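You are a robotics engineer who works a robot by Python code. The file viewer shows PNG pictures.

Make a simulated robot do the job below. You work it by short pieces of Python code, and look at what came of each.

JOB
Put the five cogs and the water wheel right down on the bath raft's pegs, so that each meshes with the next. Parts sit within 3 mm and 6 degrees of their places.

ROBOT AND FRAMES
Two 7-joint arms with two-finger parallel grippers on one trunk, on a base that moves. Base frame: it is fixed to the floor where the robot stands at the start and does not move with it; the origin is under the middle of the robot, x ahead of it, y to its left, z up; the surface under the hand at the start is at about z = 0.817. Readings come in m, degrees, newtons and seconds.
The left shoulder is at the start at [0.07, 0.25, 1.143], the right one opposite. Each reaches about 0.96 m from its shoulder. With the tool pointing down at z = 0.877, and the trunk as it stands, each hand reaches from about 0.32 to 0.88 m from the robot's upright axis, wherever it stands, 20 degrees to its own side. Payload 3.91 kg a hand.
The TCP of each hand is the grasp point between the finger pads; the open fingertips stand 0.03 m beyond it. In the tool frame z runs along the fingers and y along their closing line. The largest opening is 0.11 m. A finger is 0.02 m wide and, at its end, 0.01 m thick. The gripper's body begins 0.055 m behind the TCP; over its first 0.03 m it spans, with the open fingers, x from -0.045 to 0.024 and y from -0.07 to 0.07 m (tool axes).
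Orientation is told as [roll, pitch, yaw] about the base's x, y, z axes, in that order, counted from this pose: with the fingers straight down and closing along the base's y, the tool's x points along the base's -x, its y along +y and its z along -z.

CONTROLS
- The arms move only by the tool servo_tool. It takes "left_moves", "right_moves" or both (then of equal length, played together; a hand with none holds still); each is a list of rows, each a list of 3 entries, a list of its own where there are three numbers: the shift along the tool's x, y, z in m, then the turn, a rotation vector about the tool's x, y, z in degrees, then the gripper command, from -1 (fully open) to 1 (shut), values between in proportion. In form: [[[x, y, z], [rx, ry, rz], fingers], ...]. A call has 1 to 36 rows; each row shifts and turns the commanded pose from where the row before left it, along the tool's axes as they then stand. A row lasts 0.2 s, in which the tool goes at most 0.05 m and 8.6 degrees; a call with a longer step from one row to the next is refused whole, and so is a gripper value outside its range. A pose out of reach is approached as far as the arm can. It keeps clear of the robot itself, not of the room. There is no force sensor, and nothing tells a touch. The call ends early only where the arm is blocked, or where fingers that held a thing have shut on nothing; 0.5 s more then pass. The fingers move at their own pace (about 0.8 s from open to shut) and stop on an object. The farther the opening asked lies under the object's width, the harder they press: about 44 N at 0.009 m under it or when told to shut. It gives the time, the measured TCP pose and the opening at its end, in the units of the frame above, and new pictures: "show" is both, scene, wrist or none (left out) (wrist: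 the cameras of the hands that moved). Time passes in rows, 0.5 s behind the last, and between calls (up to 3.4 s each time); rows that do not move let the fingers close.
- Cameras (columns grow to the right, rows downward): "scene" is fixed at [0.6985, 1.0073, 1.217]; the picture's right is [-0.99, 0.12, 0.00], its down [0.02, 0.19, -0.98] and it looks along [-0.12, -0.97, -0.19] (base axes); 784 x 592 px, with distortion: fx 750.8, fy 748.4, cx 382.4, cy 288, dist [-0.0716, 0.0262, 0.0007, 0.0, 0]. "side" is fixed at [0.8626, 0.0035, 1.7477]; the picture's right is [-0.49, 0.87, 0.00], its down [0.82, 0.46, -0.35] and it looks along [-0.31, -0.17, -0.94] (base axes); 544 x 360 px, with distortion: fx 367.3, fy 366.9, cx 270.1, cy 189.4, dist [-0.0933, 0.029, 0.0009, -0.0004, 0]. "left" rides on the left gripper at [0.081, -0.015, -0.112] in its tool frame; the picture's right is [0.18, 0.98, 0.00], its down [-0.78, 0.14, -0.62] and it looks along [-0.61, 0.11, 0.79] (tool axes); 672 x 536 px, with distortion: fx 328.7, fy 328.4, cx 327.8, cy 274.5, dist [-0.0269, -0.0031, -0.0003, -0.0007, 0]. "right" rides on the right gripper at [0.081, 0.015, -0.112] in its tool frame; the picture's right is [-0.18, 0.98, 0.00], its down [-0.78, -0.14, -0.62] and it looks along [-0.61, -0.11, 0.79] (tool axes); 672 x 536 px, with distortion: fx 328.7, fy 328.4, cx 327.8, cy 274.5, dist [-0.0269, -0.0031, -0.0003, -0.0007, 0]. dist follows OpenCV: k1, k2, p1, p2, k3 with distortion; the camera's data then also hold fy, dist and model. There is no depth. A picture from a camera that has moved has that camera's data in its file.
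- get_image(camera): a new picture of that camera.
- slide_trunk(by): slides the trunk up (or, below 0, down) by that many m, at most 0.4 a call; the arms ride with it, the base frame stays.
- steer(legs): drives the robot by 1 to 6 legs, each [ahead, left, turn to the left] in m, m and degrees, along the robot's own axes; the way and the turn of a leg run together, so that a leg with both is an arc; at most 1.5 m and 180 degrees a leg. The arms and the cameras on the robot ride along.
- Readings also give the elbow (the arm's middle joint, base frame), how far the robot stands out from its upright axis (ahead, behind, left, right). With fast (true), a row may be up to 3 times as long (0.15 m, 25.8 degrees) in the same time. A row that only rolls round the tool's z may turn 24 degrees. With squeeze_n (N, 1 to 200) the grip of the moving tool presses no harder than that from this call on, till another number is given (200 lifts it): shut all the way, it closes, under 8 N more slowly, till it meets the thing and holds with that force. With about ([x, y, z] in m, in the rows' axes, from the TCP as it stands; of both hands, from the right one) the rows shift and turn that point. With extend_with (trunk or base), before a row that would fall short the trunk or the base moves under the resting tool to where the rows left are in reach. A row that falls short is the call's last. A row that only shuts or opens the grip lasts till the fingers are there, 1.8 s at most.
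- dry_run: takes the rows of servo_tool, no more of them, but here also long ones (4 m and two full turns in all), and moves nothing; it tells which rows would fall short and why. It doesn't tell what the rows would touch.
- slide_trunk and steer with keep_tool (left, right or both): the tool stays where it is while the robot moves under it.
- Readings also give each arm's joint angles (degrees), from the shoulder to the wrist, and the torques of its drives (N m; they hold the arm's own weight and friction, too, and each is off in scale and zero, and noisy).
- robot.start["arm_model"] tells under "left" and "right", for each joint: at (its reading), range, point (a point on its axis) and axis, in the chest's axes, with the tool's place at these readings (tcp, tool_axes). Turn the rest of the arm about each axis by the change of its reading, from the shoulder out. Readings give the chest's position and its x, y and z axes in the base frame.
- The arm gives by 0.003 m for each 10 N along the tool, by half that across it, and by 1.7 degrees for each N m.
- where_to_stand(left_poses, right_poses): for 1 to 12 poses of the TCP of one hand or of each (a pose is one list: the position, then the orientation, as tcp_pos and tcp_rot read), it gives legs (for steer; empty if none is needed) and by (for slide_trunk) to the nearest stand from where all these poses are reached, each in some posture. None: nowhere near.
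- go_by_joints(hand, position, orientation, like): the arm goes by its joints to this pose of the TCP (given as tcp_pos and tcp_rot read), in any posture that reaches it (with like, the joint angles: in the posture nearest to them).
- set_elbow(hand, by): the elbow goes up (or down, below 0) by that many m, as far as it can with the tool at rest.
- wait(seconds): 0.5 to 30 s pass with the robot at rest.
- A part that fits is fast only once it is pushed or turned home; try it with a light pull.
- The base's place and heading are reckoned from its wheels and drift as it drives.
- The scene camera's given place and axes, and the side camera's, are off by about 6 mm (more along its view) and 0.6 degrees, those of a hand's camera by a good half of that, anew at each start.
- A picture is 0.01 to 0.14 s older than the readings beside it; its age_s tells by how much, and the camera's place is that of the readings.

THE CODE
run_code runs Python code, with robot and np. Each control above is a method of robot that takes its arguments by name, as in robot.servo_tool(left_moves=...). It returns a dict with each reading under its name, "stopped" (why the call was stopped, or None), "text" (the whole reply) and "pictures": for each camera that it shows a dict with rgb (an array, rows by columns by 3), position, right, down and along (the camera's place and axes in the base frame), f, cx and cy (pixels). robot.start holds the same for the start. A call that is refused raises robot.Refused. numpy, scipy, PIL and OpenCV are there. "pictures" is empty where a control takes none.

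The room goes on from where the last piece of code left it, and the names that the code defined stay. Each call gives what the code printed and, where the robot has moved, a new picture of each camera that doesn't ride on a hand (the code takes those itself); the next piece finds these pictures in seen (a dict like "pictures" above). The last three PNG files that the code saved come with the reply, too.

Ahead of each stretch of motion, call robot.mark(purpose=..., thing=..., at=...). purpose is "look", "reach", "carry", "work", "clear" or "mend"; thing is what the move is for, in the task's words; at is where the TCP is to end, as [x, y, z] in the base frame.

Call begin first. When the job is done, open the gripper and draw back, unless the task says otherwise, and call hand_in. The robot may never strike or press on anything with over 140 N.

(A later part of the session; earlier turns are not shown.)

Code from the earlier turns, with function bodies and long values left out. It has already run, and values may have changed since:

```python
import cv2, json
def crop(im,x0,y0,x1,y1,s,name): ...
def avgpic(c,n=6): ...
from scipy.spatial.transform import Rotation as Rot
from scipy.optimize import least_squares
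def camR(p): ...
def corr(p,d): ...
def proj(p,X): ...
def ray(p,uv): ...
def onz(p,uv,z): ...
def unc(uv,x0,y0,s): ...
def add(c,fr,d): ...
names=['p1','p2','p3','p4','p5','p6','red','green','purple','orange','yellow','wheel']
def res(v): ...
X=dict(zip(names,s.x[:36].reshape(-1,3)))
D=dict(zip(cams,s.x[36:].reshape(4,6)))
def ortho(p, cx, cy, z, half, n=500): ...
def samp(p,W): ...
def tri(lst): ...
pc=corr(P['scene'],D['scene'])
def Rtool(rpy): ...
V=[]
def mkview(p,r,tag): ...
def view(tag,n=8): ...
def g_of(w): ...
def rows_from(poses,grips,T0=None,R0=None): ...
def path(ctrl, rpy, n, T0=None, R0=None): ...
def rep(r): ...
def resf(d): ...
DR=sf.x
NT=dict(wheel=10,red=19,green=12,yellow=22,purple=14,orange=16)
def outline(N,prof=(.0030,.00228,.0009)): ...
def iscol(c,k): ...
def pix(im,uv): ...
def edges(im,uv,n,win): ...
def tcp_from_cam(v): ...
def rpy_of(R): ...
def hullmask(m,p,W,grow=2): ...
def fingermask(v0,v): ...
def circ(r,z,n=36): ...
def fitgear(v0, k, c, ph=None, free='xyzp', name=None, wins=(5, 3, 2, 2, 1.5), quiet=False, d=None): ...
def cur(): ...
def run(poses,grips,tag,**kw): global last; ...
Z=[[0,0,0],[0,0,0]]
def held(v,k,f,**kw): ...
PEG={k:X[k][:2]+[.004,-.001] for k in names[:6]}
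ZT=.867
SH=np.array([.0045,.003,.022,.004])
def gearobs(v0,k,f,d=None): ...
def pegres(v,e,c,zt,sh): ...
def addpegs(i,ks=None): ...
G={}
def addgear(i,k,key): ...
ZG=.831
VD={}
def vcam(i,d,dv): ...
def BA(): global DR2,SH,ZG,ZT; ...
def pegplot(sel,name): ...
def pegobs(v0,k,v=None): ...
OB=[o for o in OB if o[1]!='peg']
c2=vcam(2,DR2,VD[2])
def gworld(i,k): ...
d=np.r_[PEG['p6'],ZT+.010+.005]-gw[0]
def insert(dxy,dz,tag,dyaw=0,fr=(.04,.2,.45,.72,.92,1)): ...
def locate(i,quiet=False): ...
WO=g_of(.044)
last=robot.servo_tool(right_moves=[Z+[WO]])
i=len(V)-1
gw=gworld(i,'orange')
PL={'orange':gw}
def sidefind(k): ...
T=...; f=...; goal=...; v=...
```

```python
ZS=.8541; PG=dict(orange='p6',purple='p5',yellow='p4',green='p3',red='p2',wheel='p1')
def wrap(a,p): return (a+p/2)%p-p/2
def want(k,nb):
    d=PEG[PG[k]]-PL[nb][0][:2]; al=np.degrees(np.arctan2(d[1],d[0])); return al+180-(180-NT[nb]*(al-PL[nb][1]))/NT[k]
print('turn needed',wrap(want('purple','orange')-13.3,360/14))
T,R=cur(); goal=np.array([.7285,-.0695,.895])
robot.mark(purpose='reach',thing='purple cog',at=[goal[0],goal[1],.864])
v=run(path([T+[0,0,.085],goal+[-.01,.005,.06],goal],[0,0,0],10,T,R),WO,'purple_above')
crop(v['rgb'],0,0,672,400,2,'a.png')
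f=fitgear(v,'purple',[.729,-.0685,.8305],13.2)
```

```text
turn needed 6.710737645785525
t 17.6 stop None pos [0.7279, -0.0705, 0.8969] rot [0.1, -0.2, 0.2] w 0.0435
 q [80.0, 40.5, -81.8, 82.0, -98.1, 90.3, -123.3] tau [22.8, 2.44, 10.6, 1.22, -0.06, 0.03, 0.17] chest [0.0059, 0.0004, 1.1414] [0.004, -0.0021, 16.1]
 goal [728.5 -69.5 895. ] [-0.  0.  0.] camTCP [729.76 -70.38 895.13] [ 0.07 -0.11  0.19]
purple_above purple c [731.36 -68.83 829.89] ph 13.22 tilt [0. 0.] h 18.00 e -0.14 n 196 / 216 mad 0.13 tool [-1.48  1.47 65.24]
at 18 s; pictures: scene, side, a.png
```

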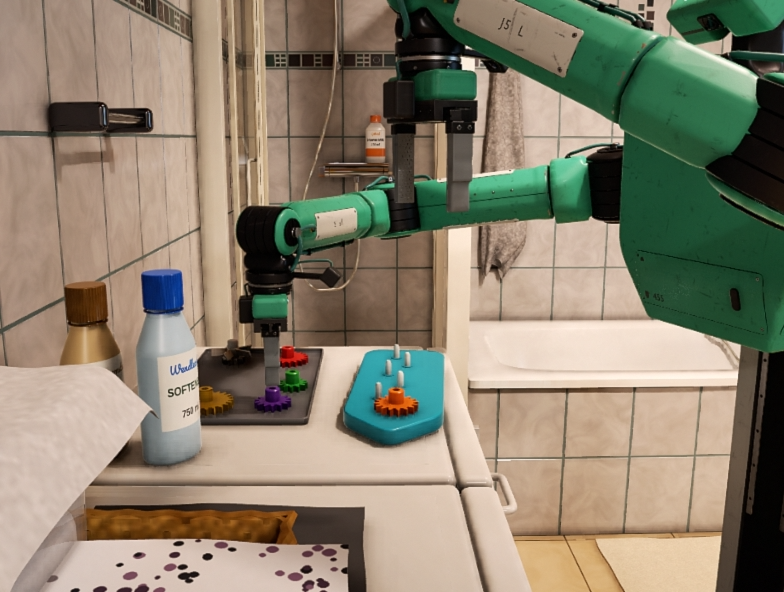

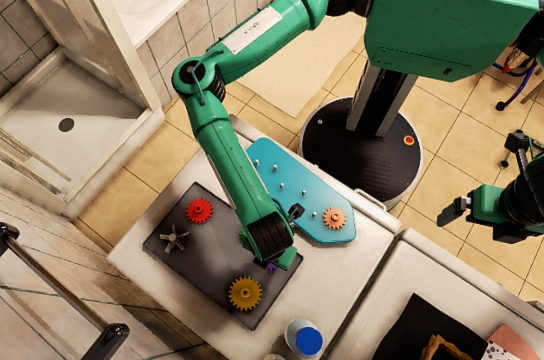

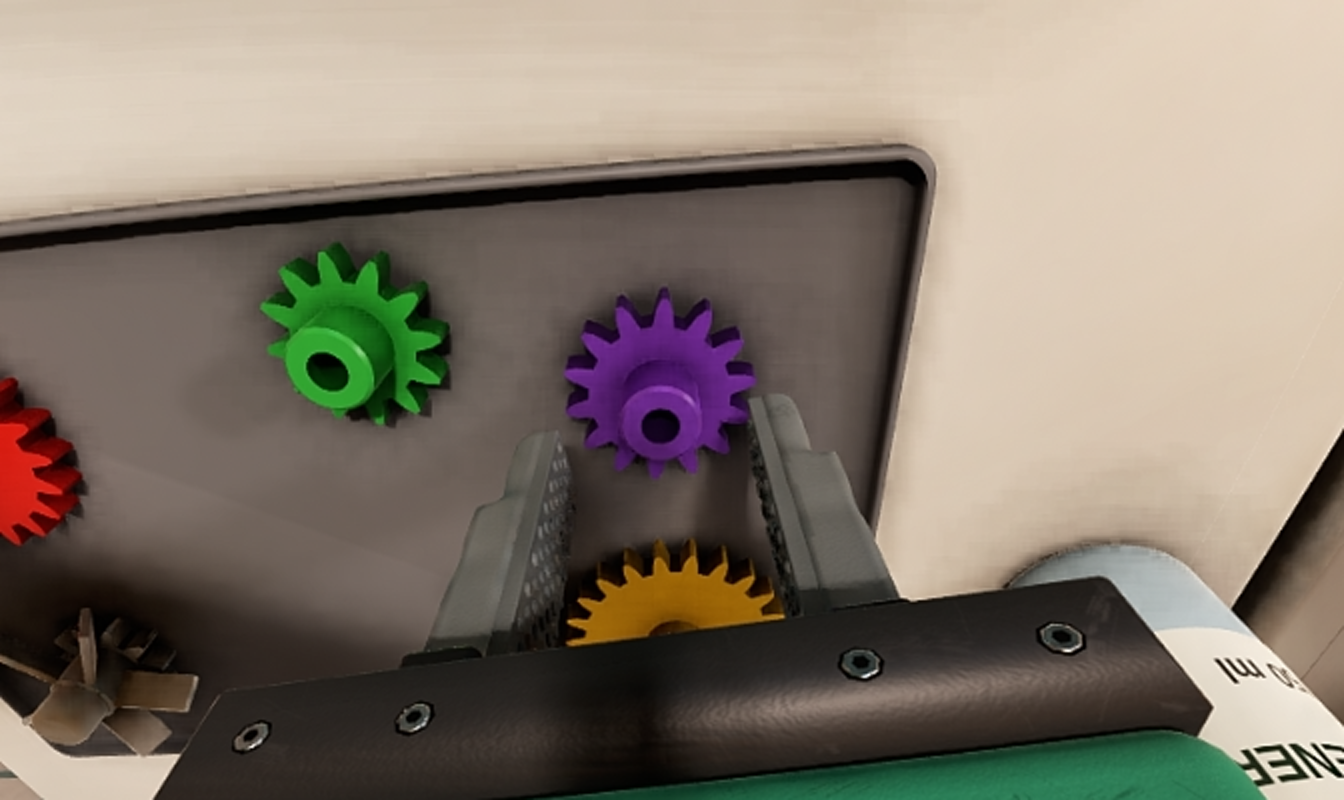

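```python
def grasp(k,f,zt=.0335):
    global last
    T,R=cur(); yaw=rpy_of(R)[2]; goal=f['c']-Rtool([0,0,yaw])@[-.0006,.0011,zt]
    ps_=path([goal],[0,0,yaw],4,T,R); rows=rows_from(ps_,[WO]*4,T,R)+[Z+[WO],Z+[1]]
    last=robot.servo_tool(right_moves=rows); rep(last); return view(k+'_grip')
def carry(k,nb,f,n=10,clear=.006,lift=.085):
    T,R=cur(); yaw=rpy_of(R)[2]+wrap(want(k,nb)-f['ph']-.15,360/NT[k]); print('yaw',yaw)
    goal=np.r_[PEG[PG[k]]+[.0005,-.0003],ZT+.010+clear]-Rtool([0,0,yaw])@f['tool']
    robot.mark(purpose='carry',thing=k+' cog',at=[goal[0],goal[1],.888])
    return run(path([T+[0,0,lift],goal+[.01,0,.05],goal],[0,0,yaw],n,T,R),1,k+'_over')
def fitplaced(i,k,**kw):
    v=V[i]; c0=corr(v,DR); c=vcam(i,DR2,VD[i]); w=c0['position']+camR(c0)@camR(c).T@(PL[k][0]-c['position'])
    kw.setdefault('wins',(3,2,2,1.5)); fitgear(v,k,w,PL[k][1]-.15,**kw); return gworld(i,k)
def check(k,nb,f,others=()):
    i=len(V)-1; v=V[i]; f=held(v,k,f); addpegs(i,[p for p in names[:6] if p<PG[k]]); locate(i); gw=gworld(i,k)
    for o in (nb,)+tuple(others):
        g=fitplaced(i,o); print('  ',o,'off',((g[0]-np.r_[PEG[PG[o]],ZS])*1000).round(2),'dphase %.2f'%wrap(g[1]-PL[o][1],360/NT[o])); PL[o]=(PL[o][0],g[1],g[2])
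    e=(gw[0]-np.r_[PEG[PG[k]],ZS])*1000; ep=wrap(gw[1]-want(k,nb),360/NT[k]); print('ERR',e.round(2),'phase err %.2f'%ep,'tilt',gw[2].round(2))
    crop(v['rgb'],0,0,672,400,2,'a.png'); u=proj(pc,np.r_[PEG[PG[k]],.865])[0].astype(int); crop(avgpic('scene',2)[0]['rgb'],u[0]-50,u[1]-40,u[0]+50,u[1]+40,9,'b.png')
    return f,e,ep,gw
v=grasp('purple',f); f=fitgear(v,'purple',f['c'],f['ph'],free='xyzpab')
if .017<last['right_gripper_width']<.024 and f['n']>100:
    carry('purple','orange',f); f,e,ep,gw=check('purple','orange',f)
```

```text
t 20.4 stop None pos [0.7294, -0.0702, 0.8649] rot [0.2, 0.1, 0.1] w 0.0199
 q [77.6, 40.0, -82.5, 80.7, -99.3, 87.7, -123.9] tau [22.91, 2.15, 10.35, 0.97, 0.01, 0.08, 0.11] chest [0.0059, 0.0004, 1.1414] [0.004, -0.0021, 16.1]
purple_grip purple c [729.76 -70.92 832.02] ph 12.58 tilt [-0.62  0.52] h 18.00 e -0.18 n 111 / 216 mad 0.17 tool [-0.02  1.11 33.09]
yaw 7.357420900725974
t 22.9 stop None pos [0.5781, -0.0215, 0.9159] rot [-0.2, 0.1, 7.4] w 0.0201
 q [79.6, 42.8, -82.1, 108.9, -97.1, 93.2, -106.0] tau [19.57, 0.53, 10.74, 0.74, 0.02, 0.01, 0.12] chest [0.0048, 0.0007, 1.143] [0.004, -0.0021, 16.1]
 goal [577.8687 -24.8028 915.7373] [0.   0.   7.36] camTCP [576.82 -21.68 916.49] [-0.13  0.03  7.27]
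purple_over purple c [576.79 -20.68 883.2 ] ph 19.67 tilt [-0.86  0.62] h 18.00 e -0.18 n 116 / 216 mad 0.08 tool [-0.11  1.07 33.29]
purple_over [('p3', 85), ('p4', 74)]
 loc [ 1.02 -1.36 -0.9   0.02  0.    0.08] rms 0.27
purple_over orange c [557.72  27.3  854.66] ph 20.13 tilt [0. 0.] h 18.00 e -0.09 n 233 / 240 mad 0.15 tool [12.72 51.15 61.73]
   orange off [-0.13  0.37 -0.03] dphase 0.07
ERR [ 0.79  2.42 28.3 ] phase err -0.01 tilt [-0.58  0.54]
at 23 s; pictures: scene, side, a.png, b.png
```

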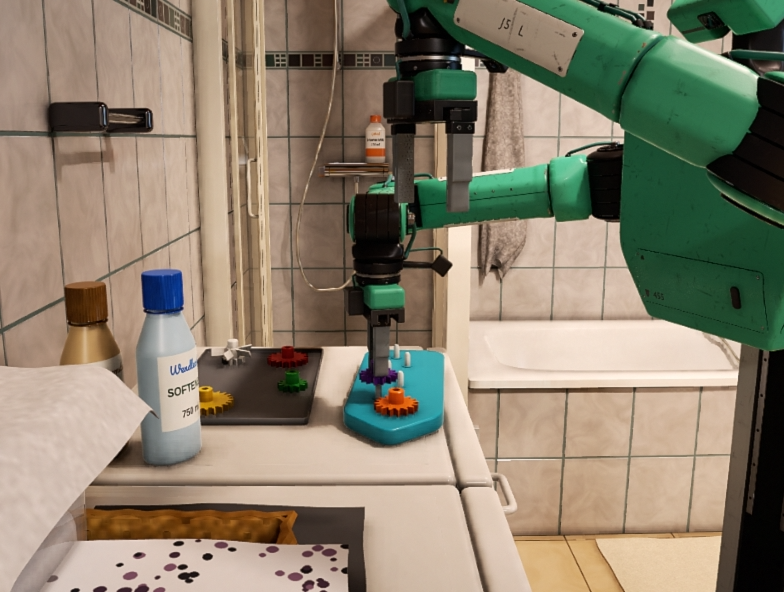

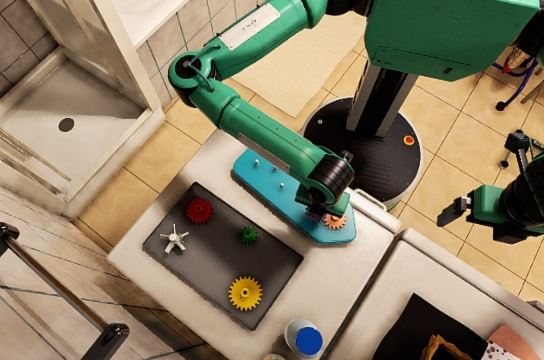

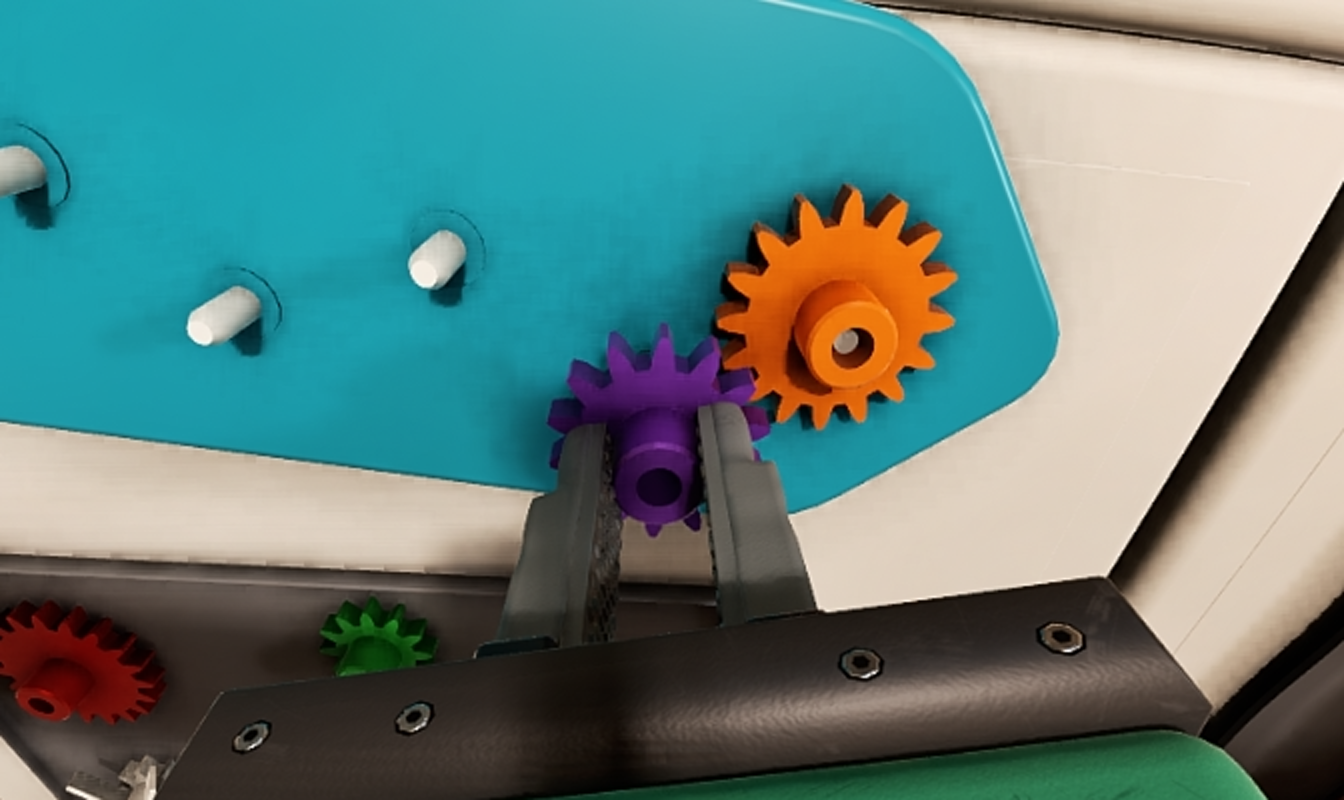

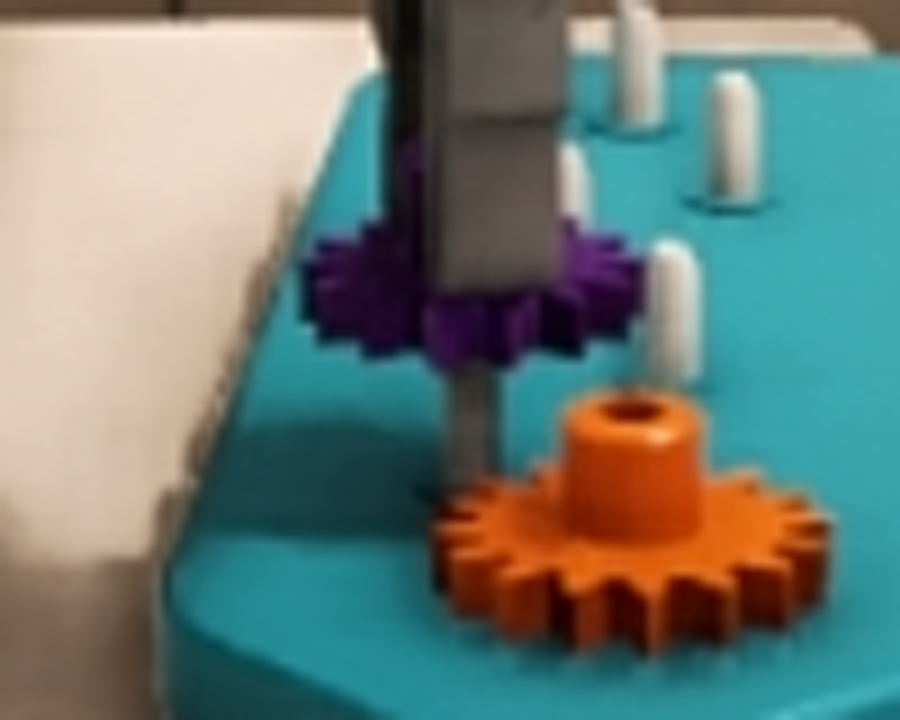

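```python
FR=(.03,.14,.35,.58,.8,.95,1)
v=insert((-.8,-2.3),28.5,'purple_down',fr=FR); f,e,ep,gw=check('purple','orange',f)
```

```text
t 24.4 stop None pos [0.5776, -0.0244, 0.8866] rot [-0.2, 0.1, 7.4] w 0.0201
 q [77.2, 43.1, -83.4, 108.6, -99.7, 91.0, -106.5] tau [17.07, 2.47, 9.76, 0.99, 0.11, -0.01, 0.0] chest [0.0047, 0.0007, 1.143] [0.004, -0.0021, 16.1]
 goal [576.024  -23.9805 887.9938] [-0.13  0.03  7.27] camTCP [577.15 -24.98 887.11] [-0.09  0.01  7.3 ]
purple_down purple c [577.27 -23.93 853.64] ph 19.71 tilt [-0.78  0.54] h 18.00 e -0.07 n 121 / 216 mad 0.17 tool [-0.26  1.08 33.47]
purple_down [('p3', 104), ('p4', 89)]
 loc [-0.23 -0.53  0.57  0.08  0.03  0.09] rms 0.26
purple_down orange c [558.85  26.5  853.94] ph 20.16 tilt [0. 0.] h 18.00 e -0.15 n 229 / 240 mad 0.15 tool [11.61 53.44 33.08]
   orange off [-0.38  0.4   0.76] dphase 0.04
ERR [-0.05  0.15  0.17] phase err 0.08 tilt [-0.44  0.48]
at 24 s; pictures: scene, side, a.png, b.png
```

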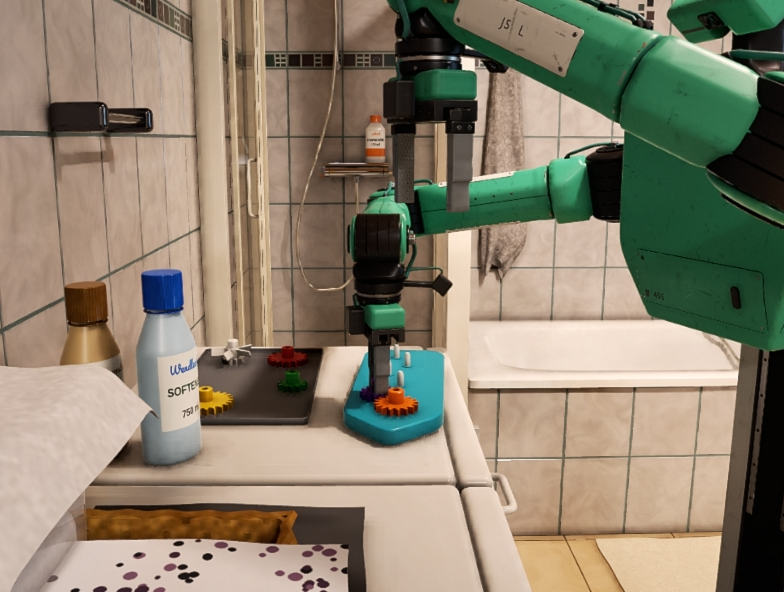

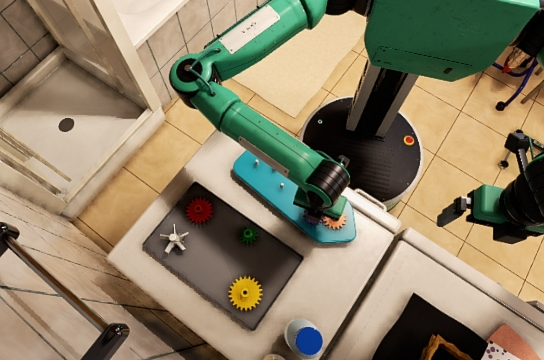

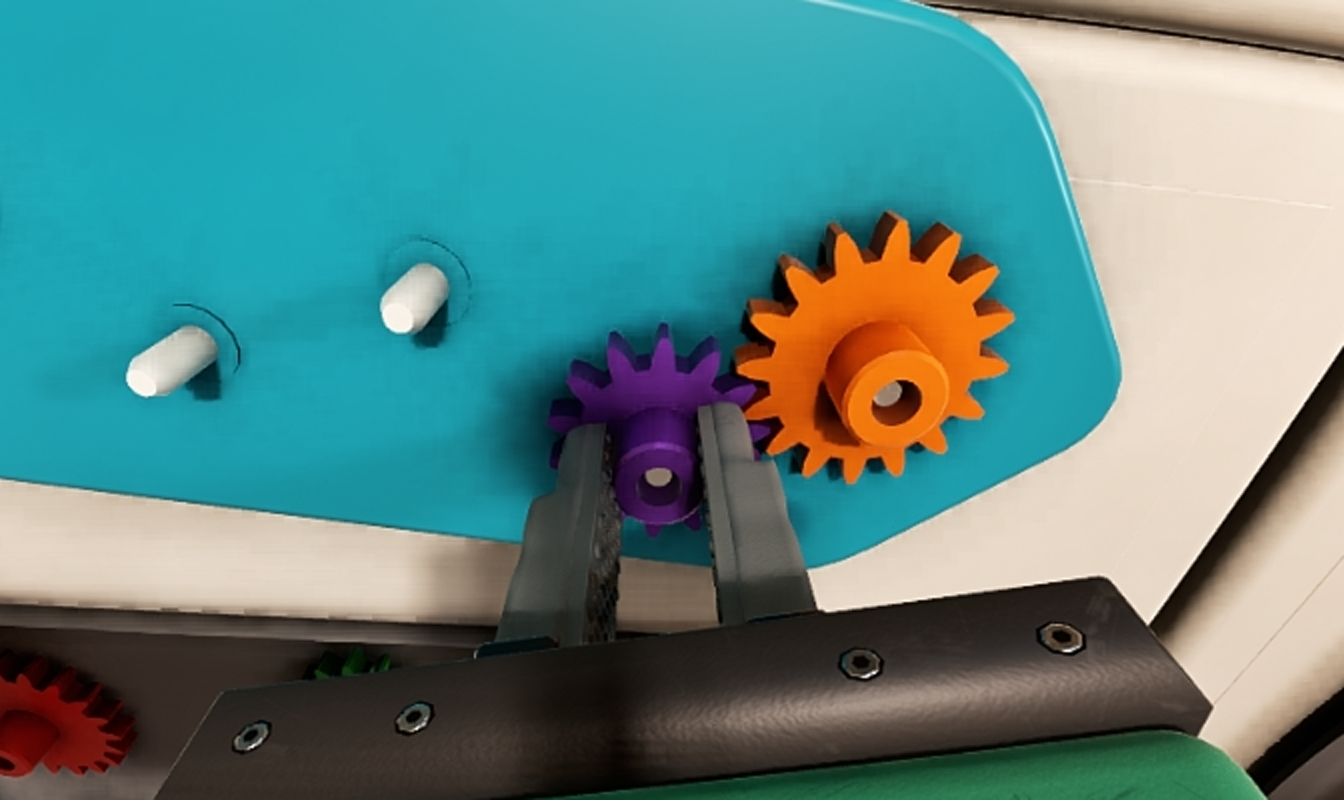

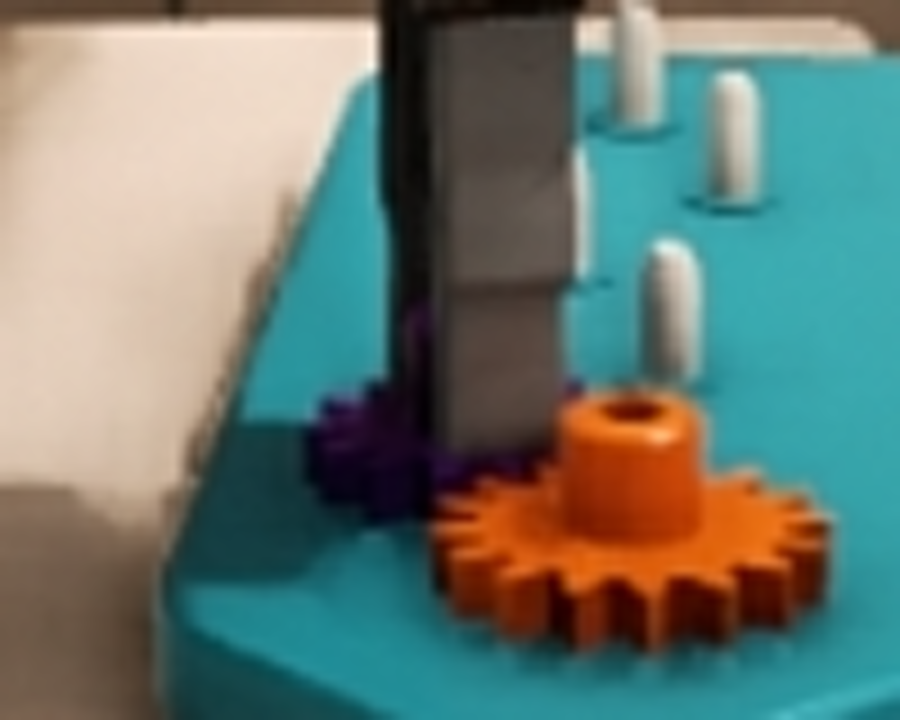

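```python
def leave_to(k_old,k,xy,yaw=0,z=.895,n=11,label=None):
    global last
    T,R=cur(); robot.mark(purpose='clear',thing=k_old+' cog',at=(T+[0,0,.04]).tolist())
    last=robot.servo_tool(right_moves=[Z+[WO]])
    assert last['right_gripper_width']>.038
    T=(T+last['right_tcp_pos'])/2; goal=np.r_[xy,z]
    ps_=path([T+[0,0,.09],goal+[-.01,0,.06],goal],[0,0,yaw],n,T,R); t=robot.dry_run(right_moves=rows_from(ps_,[WO]*n,T,R))['text']; print(t); assert 'every row' in t
    robot.mark(purpose='reach',thing=label or k+' cog',at=[goal[0],goal[1],z-.03])
    return run(ps_,WO,k+'_above',frm=(T,R))
PL['purple']=(np.r_[PEG['p5'],ZS],gw[1],gw[2])
print('turn needed',wrap(want('yellow','purple')-G['yellow'][2],360/22),sidefind('yellow'))
v=leave_to('purple','yellow',[.829,-.0805],n=12)
crop(v['rgb'],0,0,672,400,2,'a.png')
f=fitgear(v,'yellow',[.8305,-.0795,.8305],-.4)
```

```text
turn needed -0.8345348951572245 (array([ 0.8267, -0.0804,  0.832 ]), np.int32(927))
every row is in reach
t 28.0 stop None pos [0.8286, -0.0806, 0.8968] rot [0.3, -0.2, 0.0] w 0.0439
 q [81.8, 30.6, -81.2, 54.8, -98.5, 89.2, -140.4] tau [25.35, 1.32, 8.92, 1.2, -0.02, 0.06, 0.09] chest [0.0052, 0.0008, 1.143] [0.004, -0.0021, 16.1]
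 goal [829.  -80.5 895. ] [0. 0. 0.] camTCP [828.5  -81.54 894.73] [ 0.21 -0.2   0.04]
yellow_above yellow c [829.51 -80.97 829.84] ph 15.85 tilt [0. 0.] h 18.00 e -0.12 n 252 / 312 mad 0.13 tool [-0.79  0.33 64.89]
at 28 s; pictures: scene, side, a.png
```

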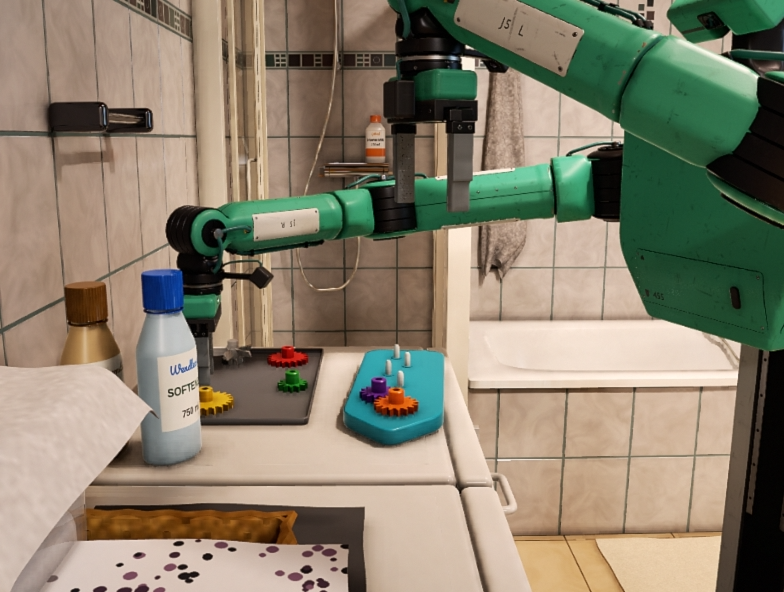

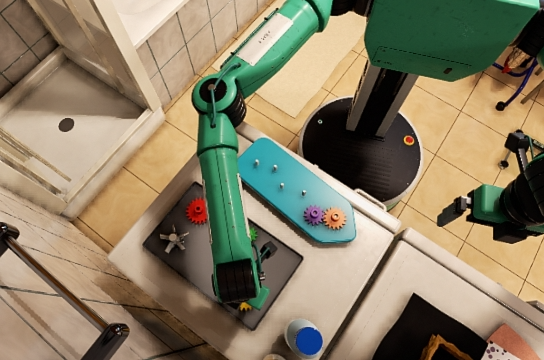

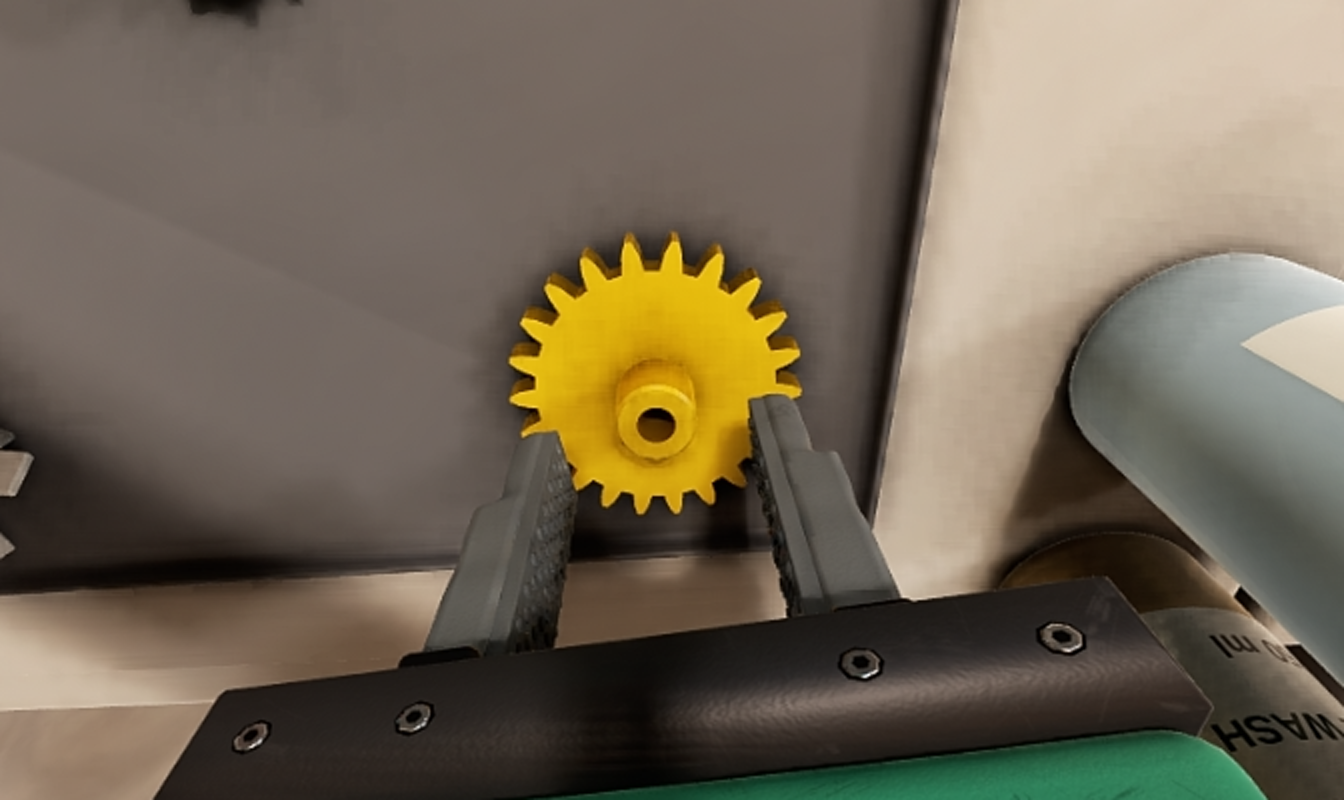

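```python
def carry(k,nb,f,n=10,clear=.006,lift=.085):
    T,R=cur(); yaw=rpy_of(R)[2]+wrap(want(k,nb)-f['ph']-.15,360/NT[k]); print('yaw',yaw)
    T=(T+np.array(last['right_tcp_pos'])+[.0005,-.0005,-.0005])/2
    goal=np.r_[PEG[PG[k]]+[.0003,-.0002],ZT+.010+clear]-Rtool([0,0,yaw])@f['tool']
    robot.mark(purpose='carry',thing='water wheel' if k=='wheel' else k+' cog',at=[goal[0],goal[1],ZS+f['tool'][2]])
    return run(path([T+[0,0,lift],goal+[.01,0,.05],goal],[0,0,yaw],n,T,R),1,k+'_over',frm=(T,R))
v=grasp('yellow',f); f=fitgear(v,'yellow',f['c'],f['ph'],free='xyzpab')
if .017<last['right_gripper_width']<.024 and f['n']>150:
    carry('yellow','purple',f,n=12); f,e,ep,gw=check('yellow','purple',f,['orange'])
```

```text
t 30.7 stop None pos [0.8291, -0.0803, 0.8648] rot [-0.3, 0.1, 0.1] w 0.0201
 q [79.7, 29.4, -81.9, 52.6, -99.2, 87.0, -141.4] tau [25.55, 1.08, 9.0, 1.25, 0.02, 0.0, 0.14] chest [0.0051, 0.0008, 1.143] [0.004, -0.0021, 16.1]
yellow_grip yellow c [830.56 -79.39 832.75] ph 15.51 tilt [-0.43  0.26] h 18.00 e -0.13 n 225 / 312 mad 0.13 tool [-0.39  1.25 32.7 ]
yaw -0.38084625278721923
t 33.6 stop None pos [0.5362, -0.0765, 0.9156] rot [0.1, 0.0, -0.3] w 0.0201
 q [78.2, 52.0, -81.5, 119.6, -96.9, 92.7, -96.9] tau [17.05, 1.45, 9.94, 0.3, -0.06, -0.01, 0.15] chest [0.0046, 0.0003, 1.1426] [0.004, -0.0021, 16.1]
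 goal [537.9807 -75.1486 915.3482] [ 0.    0.   -0.38] camTCP [536.14 -76.28 913.98] [ 0.04  0.15 -0.25]
yellow_over yellow c [536.43 -75.   881.28] ph 15.26 tilt [0.04 0.38] h 18.00 e -0.13 n 229 / 312 mad 0.12 tool [-0.37  1.26 32.7 ]
yellow_over [('p1', 80), ('p2', 76), ('p3', 59)]
 loc [ 0.28 -1.37  0.51 -0.05 -0.05  0.09] rms 0.25
yellow_over purple c [576.76 -22.57 852.56] ph 20.88 tilt [0. 0.] h 18.00 e -0.10 n 116 / 216 mad 0.15 tool [-40.55  53.85  61.34]
   purple off [ 0.13  0.61 -0.53] dphase 1.17
yellow_over orange c [558.28  27.47 852.49] ph 20.24 tilt [0. 0.] h 18.00 e -0.09 n 215 / 240 mad 0.15 tool [-21.86 103.81  61.49]
   orange off [-0.26  0.47 -0.48] dphase 0.09
ERR [-0.88 -1.8  27.88] phase err 0.99 tilt [0.24 0.21]
at 34 s; pictures: scene, side, a.png, b.png
```

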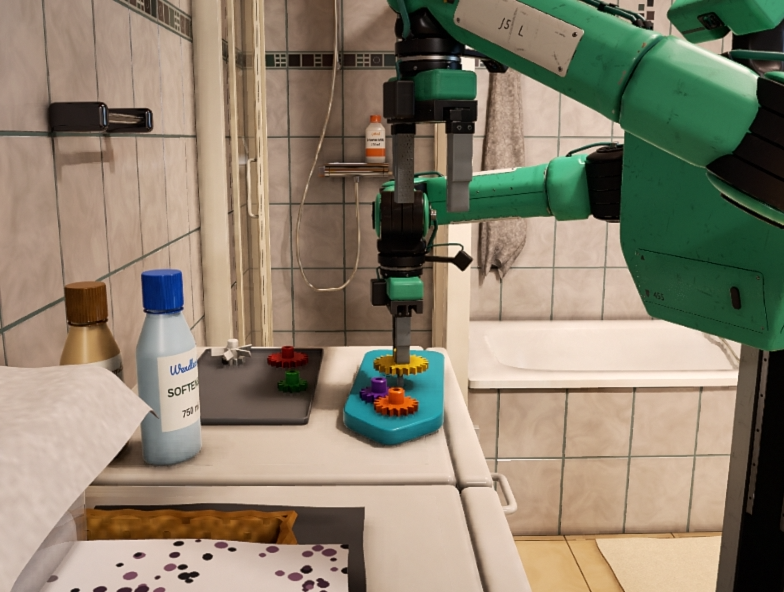

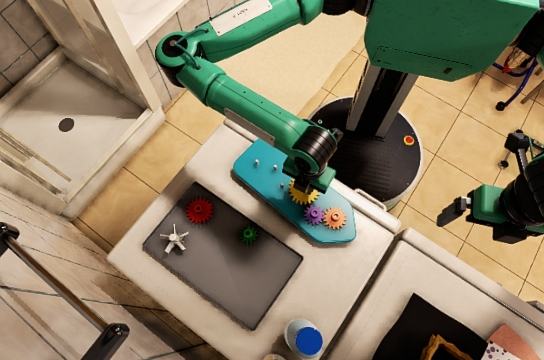

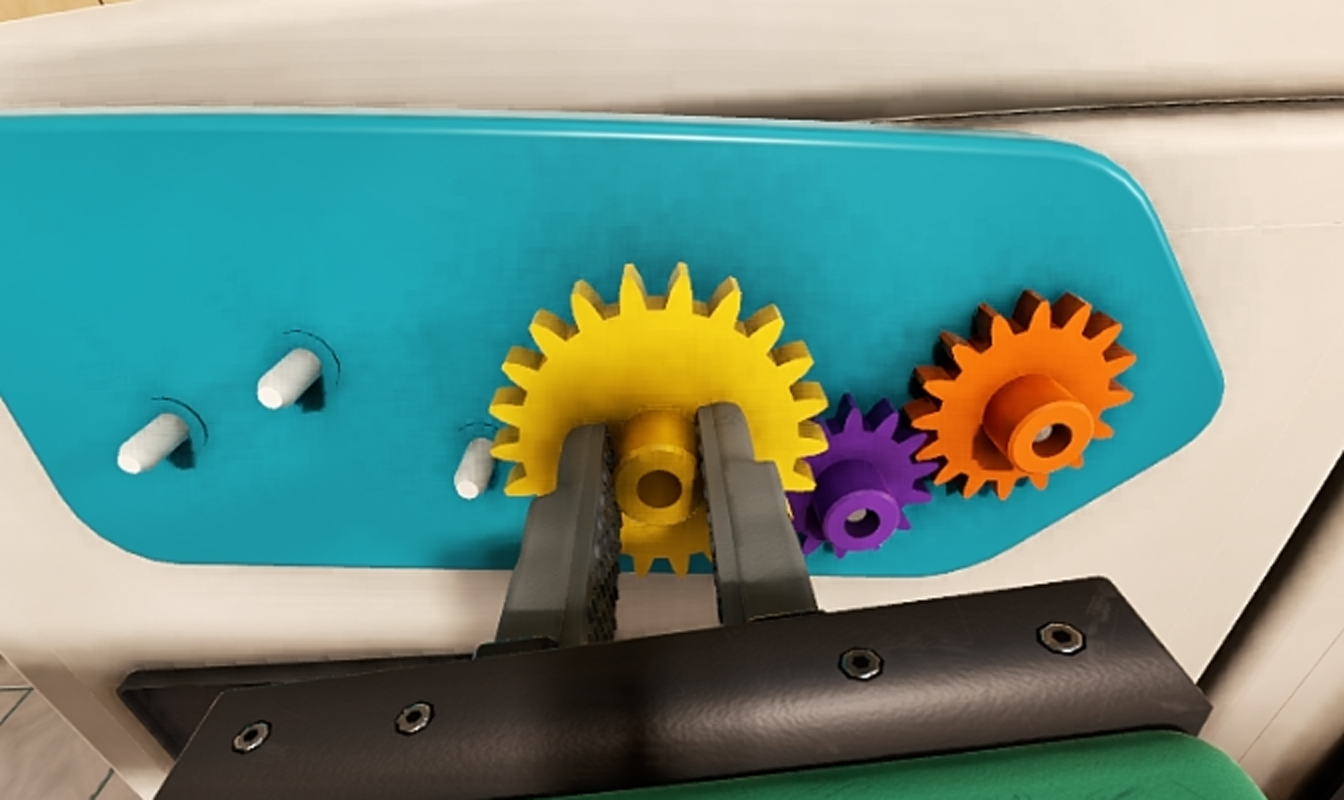

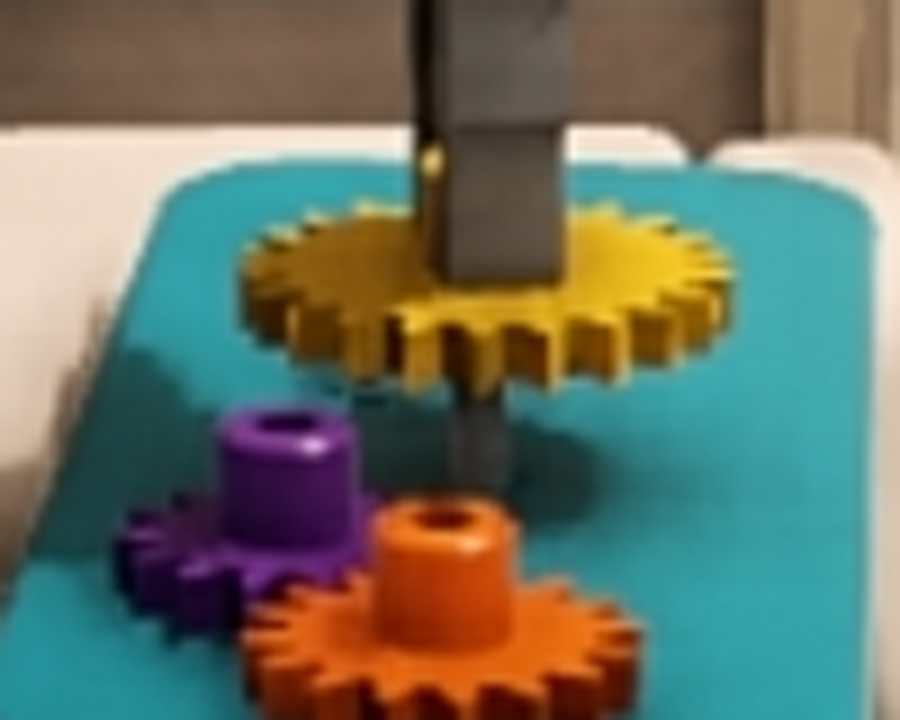

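```python
v=insert((.9,1.9),28.2,'yellow_down',dyaw=-1.0,fr=FR); f,e,ep,gw=check('yellow','purple',f,['orange'])
```

```text
t 35.2 stop None pos [0.5368, -0.0731, 0.8876] rot [0.0, 0.2, -1.2] w 0.0201
 q [75.7, 51.3, -82.9, 118.5, -99.9, 90.7, -96.2] tau [15.85, 0.73, 9.18, 1.59, -0.04, -0.52, 0.2] chest [0.0051, 0.0003, 1.1422] [0.004, -0.0021, 16.1]
 goal [537.0367 -74.3794 885.7759] [ 0.04  0.15 -1.25] camTCP [536.69 -74.13 887.25] [-0.09  0.12 -1.31]
yellow_down yellow c [537.02 -72.97 854.6 ] ph 14.07 tilt [-0.24  0.15] h 18.00 e -0.11 n 233 / 312 mad 0.12 tool [-0.37  1.22 32.65]
yellow_down [('p1', 95), ('p2', 92), ('p3', 84)]
 loc [ 0.34 -1.42 -0.45 -0.05  0.02  0.25] rms 0.31
yellow_down purple c [576.78 -22.74 853.98] ph 20.80 tilt [0. 0.] h 18.00 e -0.12 n 122 / 216 mad 0.14 tool [-38.97  52.36  33.1 ]
   purple off [-0.11  0.59 -0.23] dphase 0.08
yellow_down orange c [558.35  27.28 853.93] ph 20.22 tilt [0. 0.] h 18.00 e -0.13 n 203 / 240 mad 0.13 tool [-19.4  101.94  33.11]
   orange off [-0.59  0.37 -0.14] dphase 0.13
ERR [-0.34  0.37  0.14] phase err 0.00 tilt [-0.04  0.04]
at 35 s; pictures: scene, side, a.png, b.png
```

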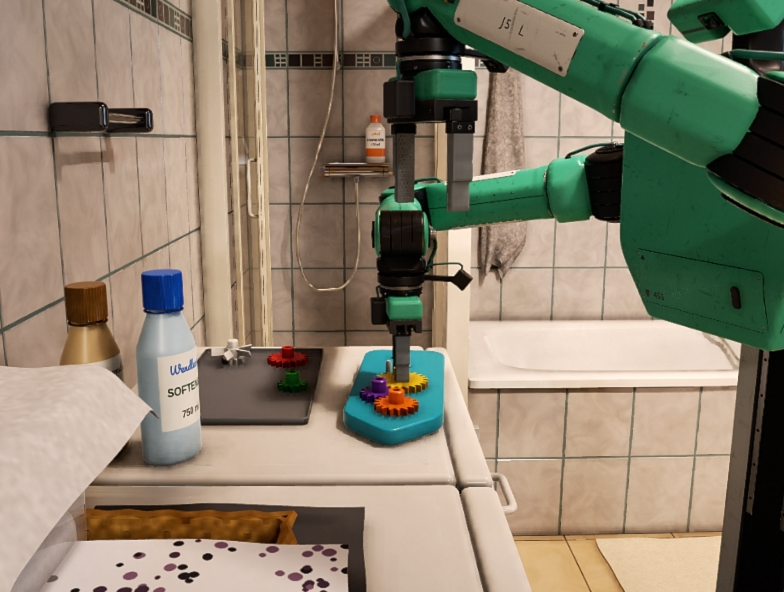

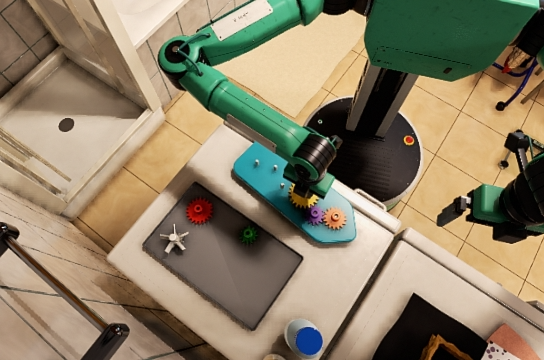

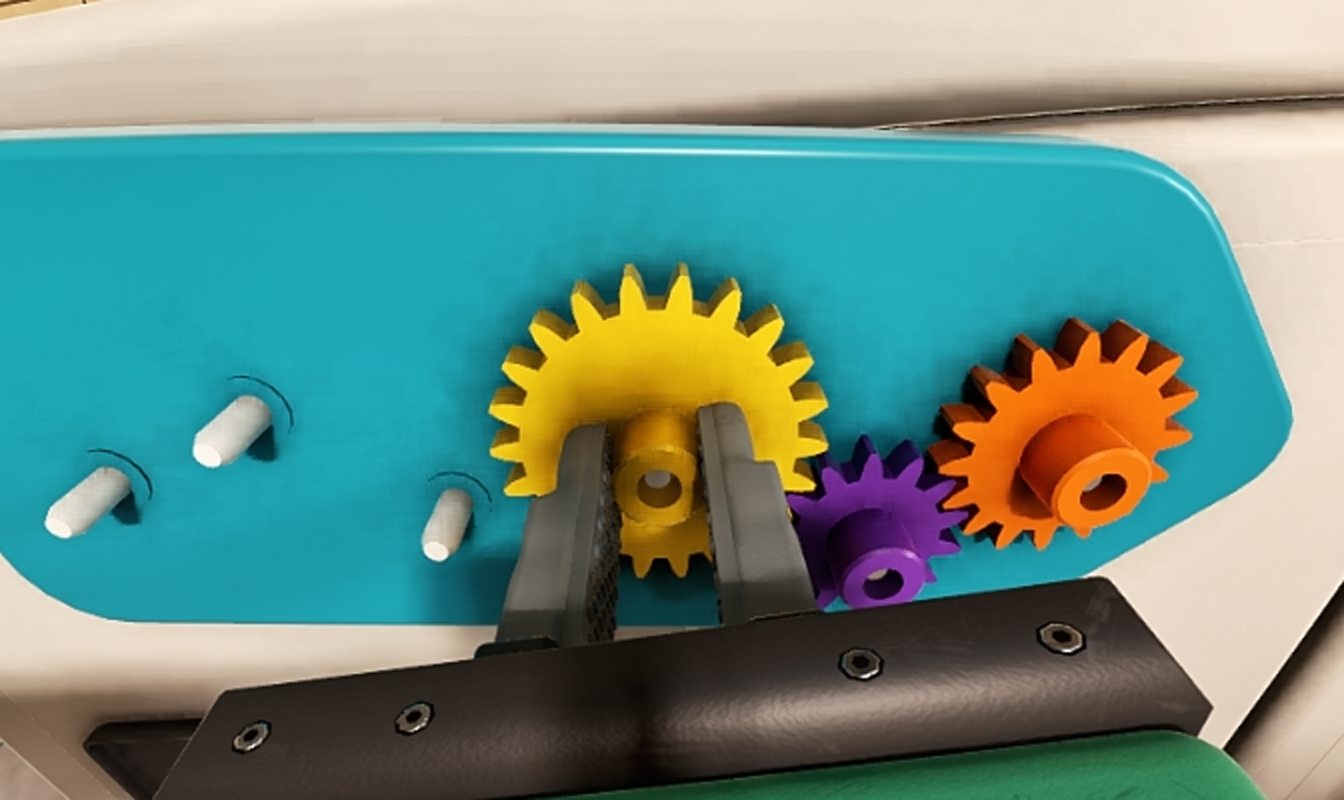

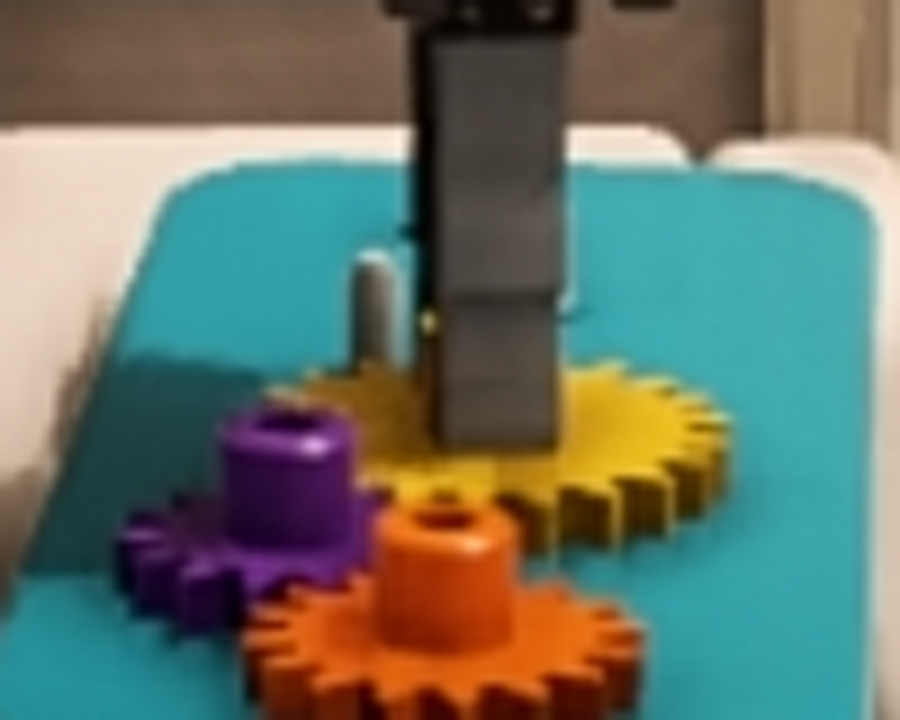

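```python
PL['yellow']=(np.r_[PEG['p4'],ZS],gw[1],gw[2])
tn=wrap(want('green','yellow')-G['green'][2],30); print('turn needed',tn,sidefind('green'))
v=leave_to('yellow','green',[.6995,-.1497],yaw=0,n=10)
crop(v['rgb'],0,0,672,400,2,'a.png')
f=fitgear(v,'green',[.7005,-.1485,.8305],-6.6)
```

```text
turn needed 8.51419601715127 (array([ 0.6955, -0.1463,  0.832 ]), np.int32(126))
every row is in reach
t 38.9 stop None pos [0.7013, -0.1487, 0.8947] rot [0.3, -0.2, -0.2] w 0.044
 q [78.0, 52.0, -81.0, 91.4, -97.5, 89.2, -125.0] tau [19.59, 2.32, 10.7, 0.84, 0.1, 0.18, 0.11] chest [0.0049, 0.0012, 1.142] [0.004, -0.0021, 16.1]
 goal [ 699.5 -149.7  895. ] [-0.  0.  0.] camTCP [ 701.99 -149.88  894.11] [ 0.29 -0.13 -0.24]
green_above green c [ 701.1  -148.36  831.2 ] ph 23.36 tilt [0. 0.] h 18.00 e -0.17 n 165 / 192 mad 0.17 tool [ 1.04  1.2  62.91]
at 39 s; pictures: scene, side, a.png
```

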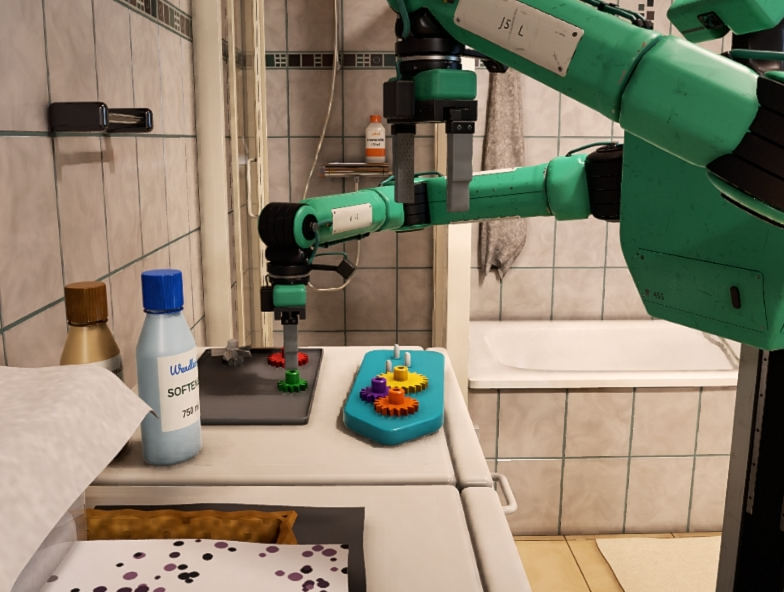

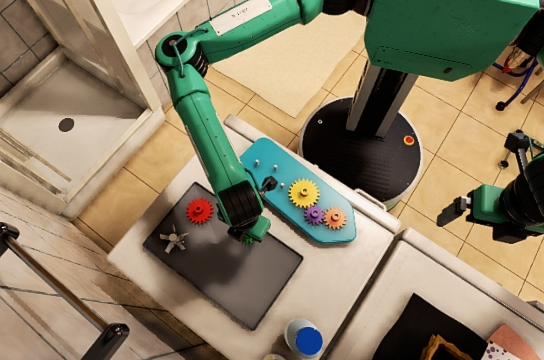

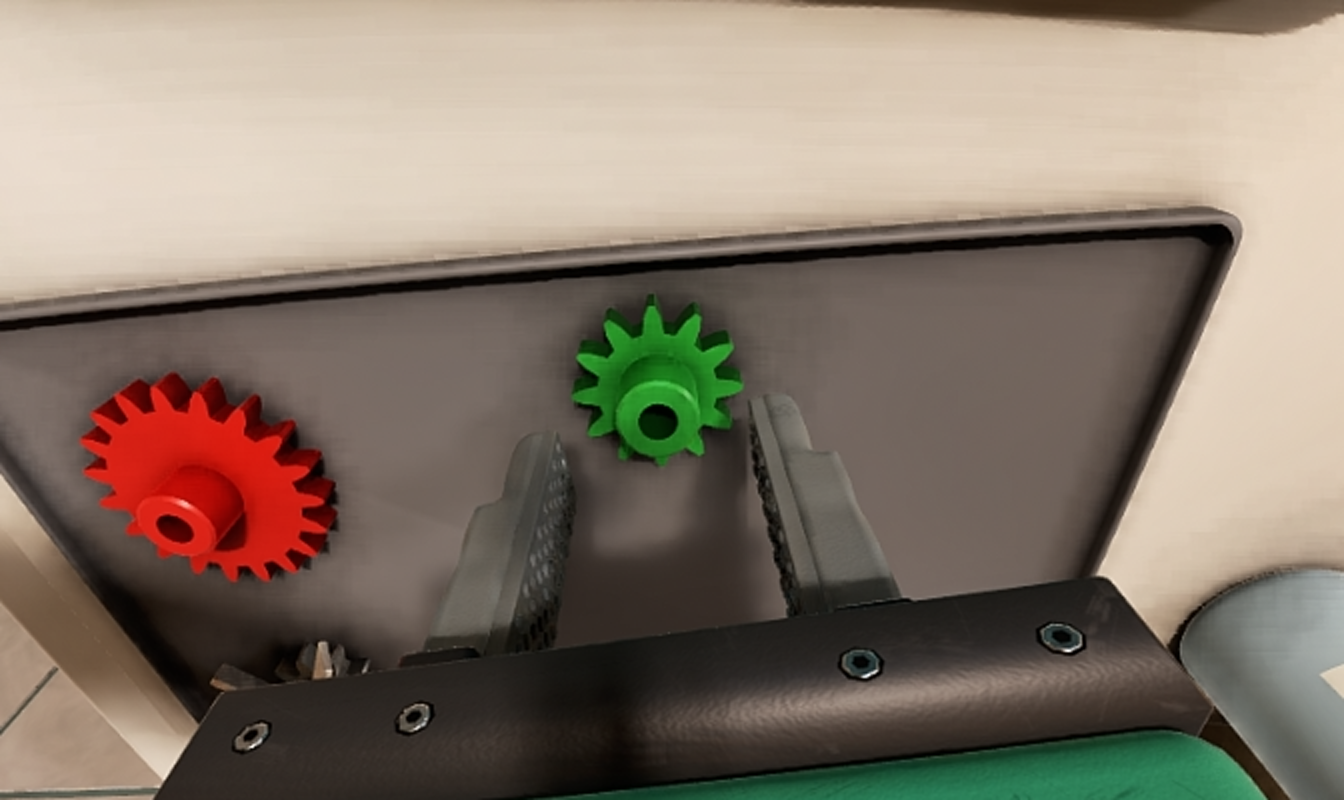

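```python
v=grasp('green',f); f=fitgear(v,'green',f['c'],f['ph'],free='xyzpab',name='c.png')
if .017<last['right_gripper_width']<.024 and f['n']>70 and abs(f['tool'][1]-.0011)<.0006:
    carry('green','yellow',f,n=9); f,e,ep,gw=check('green','yellow',f,['purple'])
```

```text
t 41.0 stop None pos [0.6984, -0.1499, 0.865] rot [-0.3, -0.2, -0.2] w 0.0206
 q [75.7, 51.8, -81.9, 91.2, -99.4, 86.8, -124.7] tau [20.35, 3.61, 11.01, 0.98, -0.07, 0.03, 0.21] chest [0.0048, 0.0012, 1.142] [0.004, -0.0021, 16.1]
green_grip green c [ 700.9  -149.09  831.89] ph 23.42 tilt [-0.05  0.35] h 18.00 e -0.18 n 90 / 192 mad 0.08 tool [-1.98  1.24 33.28]
yaw 8.38537190455857
t 43.2 stop None pos [0.547, -0.1344, 0.9165] rot [0.3, 0.3, 8.2] w 0.0205
 q [77.6, 60.6, -80.9, 120.6, -96.0, 91.4, -112.7] tau [15.43, 3.01, 10.32, 0.62, 0.17, -0.05, 0.07] chest [0.0045, 0.0011, 1.1424] [0.004, -0.0021, 16.1]
 goal [ 547.1737 -134.7813  915.9251] [-0.    0.    8.39] camTCP [ 546.29 -134.57  915.95] [0.3  0.12 8.25]
green_over green c [ 547.88 -133.1   882.8 ] ph 1.04 tilt [-0.36  0.7 ] h 18.00 e -0.19 n 75 / 192 mad 0.09 tool [-1.86  1.06 33.15]
green_over [('p1', 80), ('p2', 71)]
 loc [ 0.63 -1.58  0.98 -0.06 -0.06  0.18] rms 0.30
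green_over yellow c [536.97 -72.74 853.19] ph 14.07 tilt [0. 0.] h 18.00 e -0.04 n 300 / 312 mad 0.10 tool [ 0.21 62.21 63.08]
   yellow off [-0.42  0.44  0.46] dphase -0.07
green_over purple c [576.38 -22.23 852.89] ph 20.79 tilt [0. 0.] h 18.00 e -0.06 n 169 / 216 mad 0.17 tool [-46.04 106.54  63.51]
   purple off [-0.49  0.88  0.44] dphase -0.08
ERR [ 0.21 -0.59 29.88] phase err -0.78 tilt [-0.15  0.56]
at 43 s; pictures: scene, side, c.png, a.png, b.png
```

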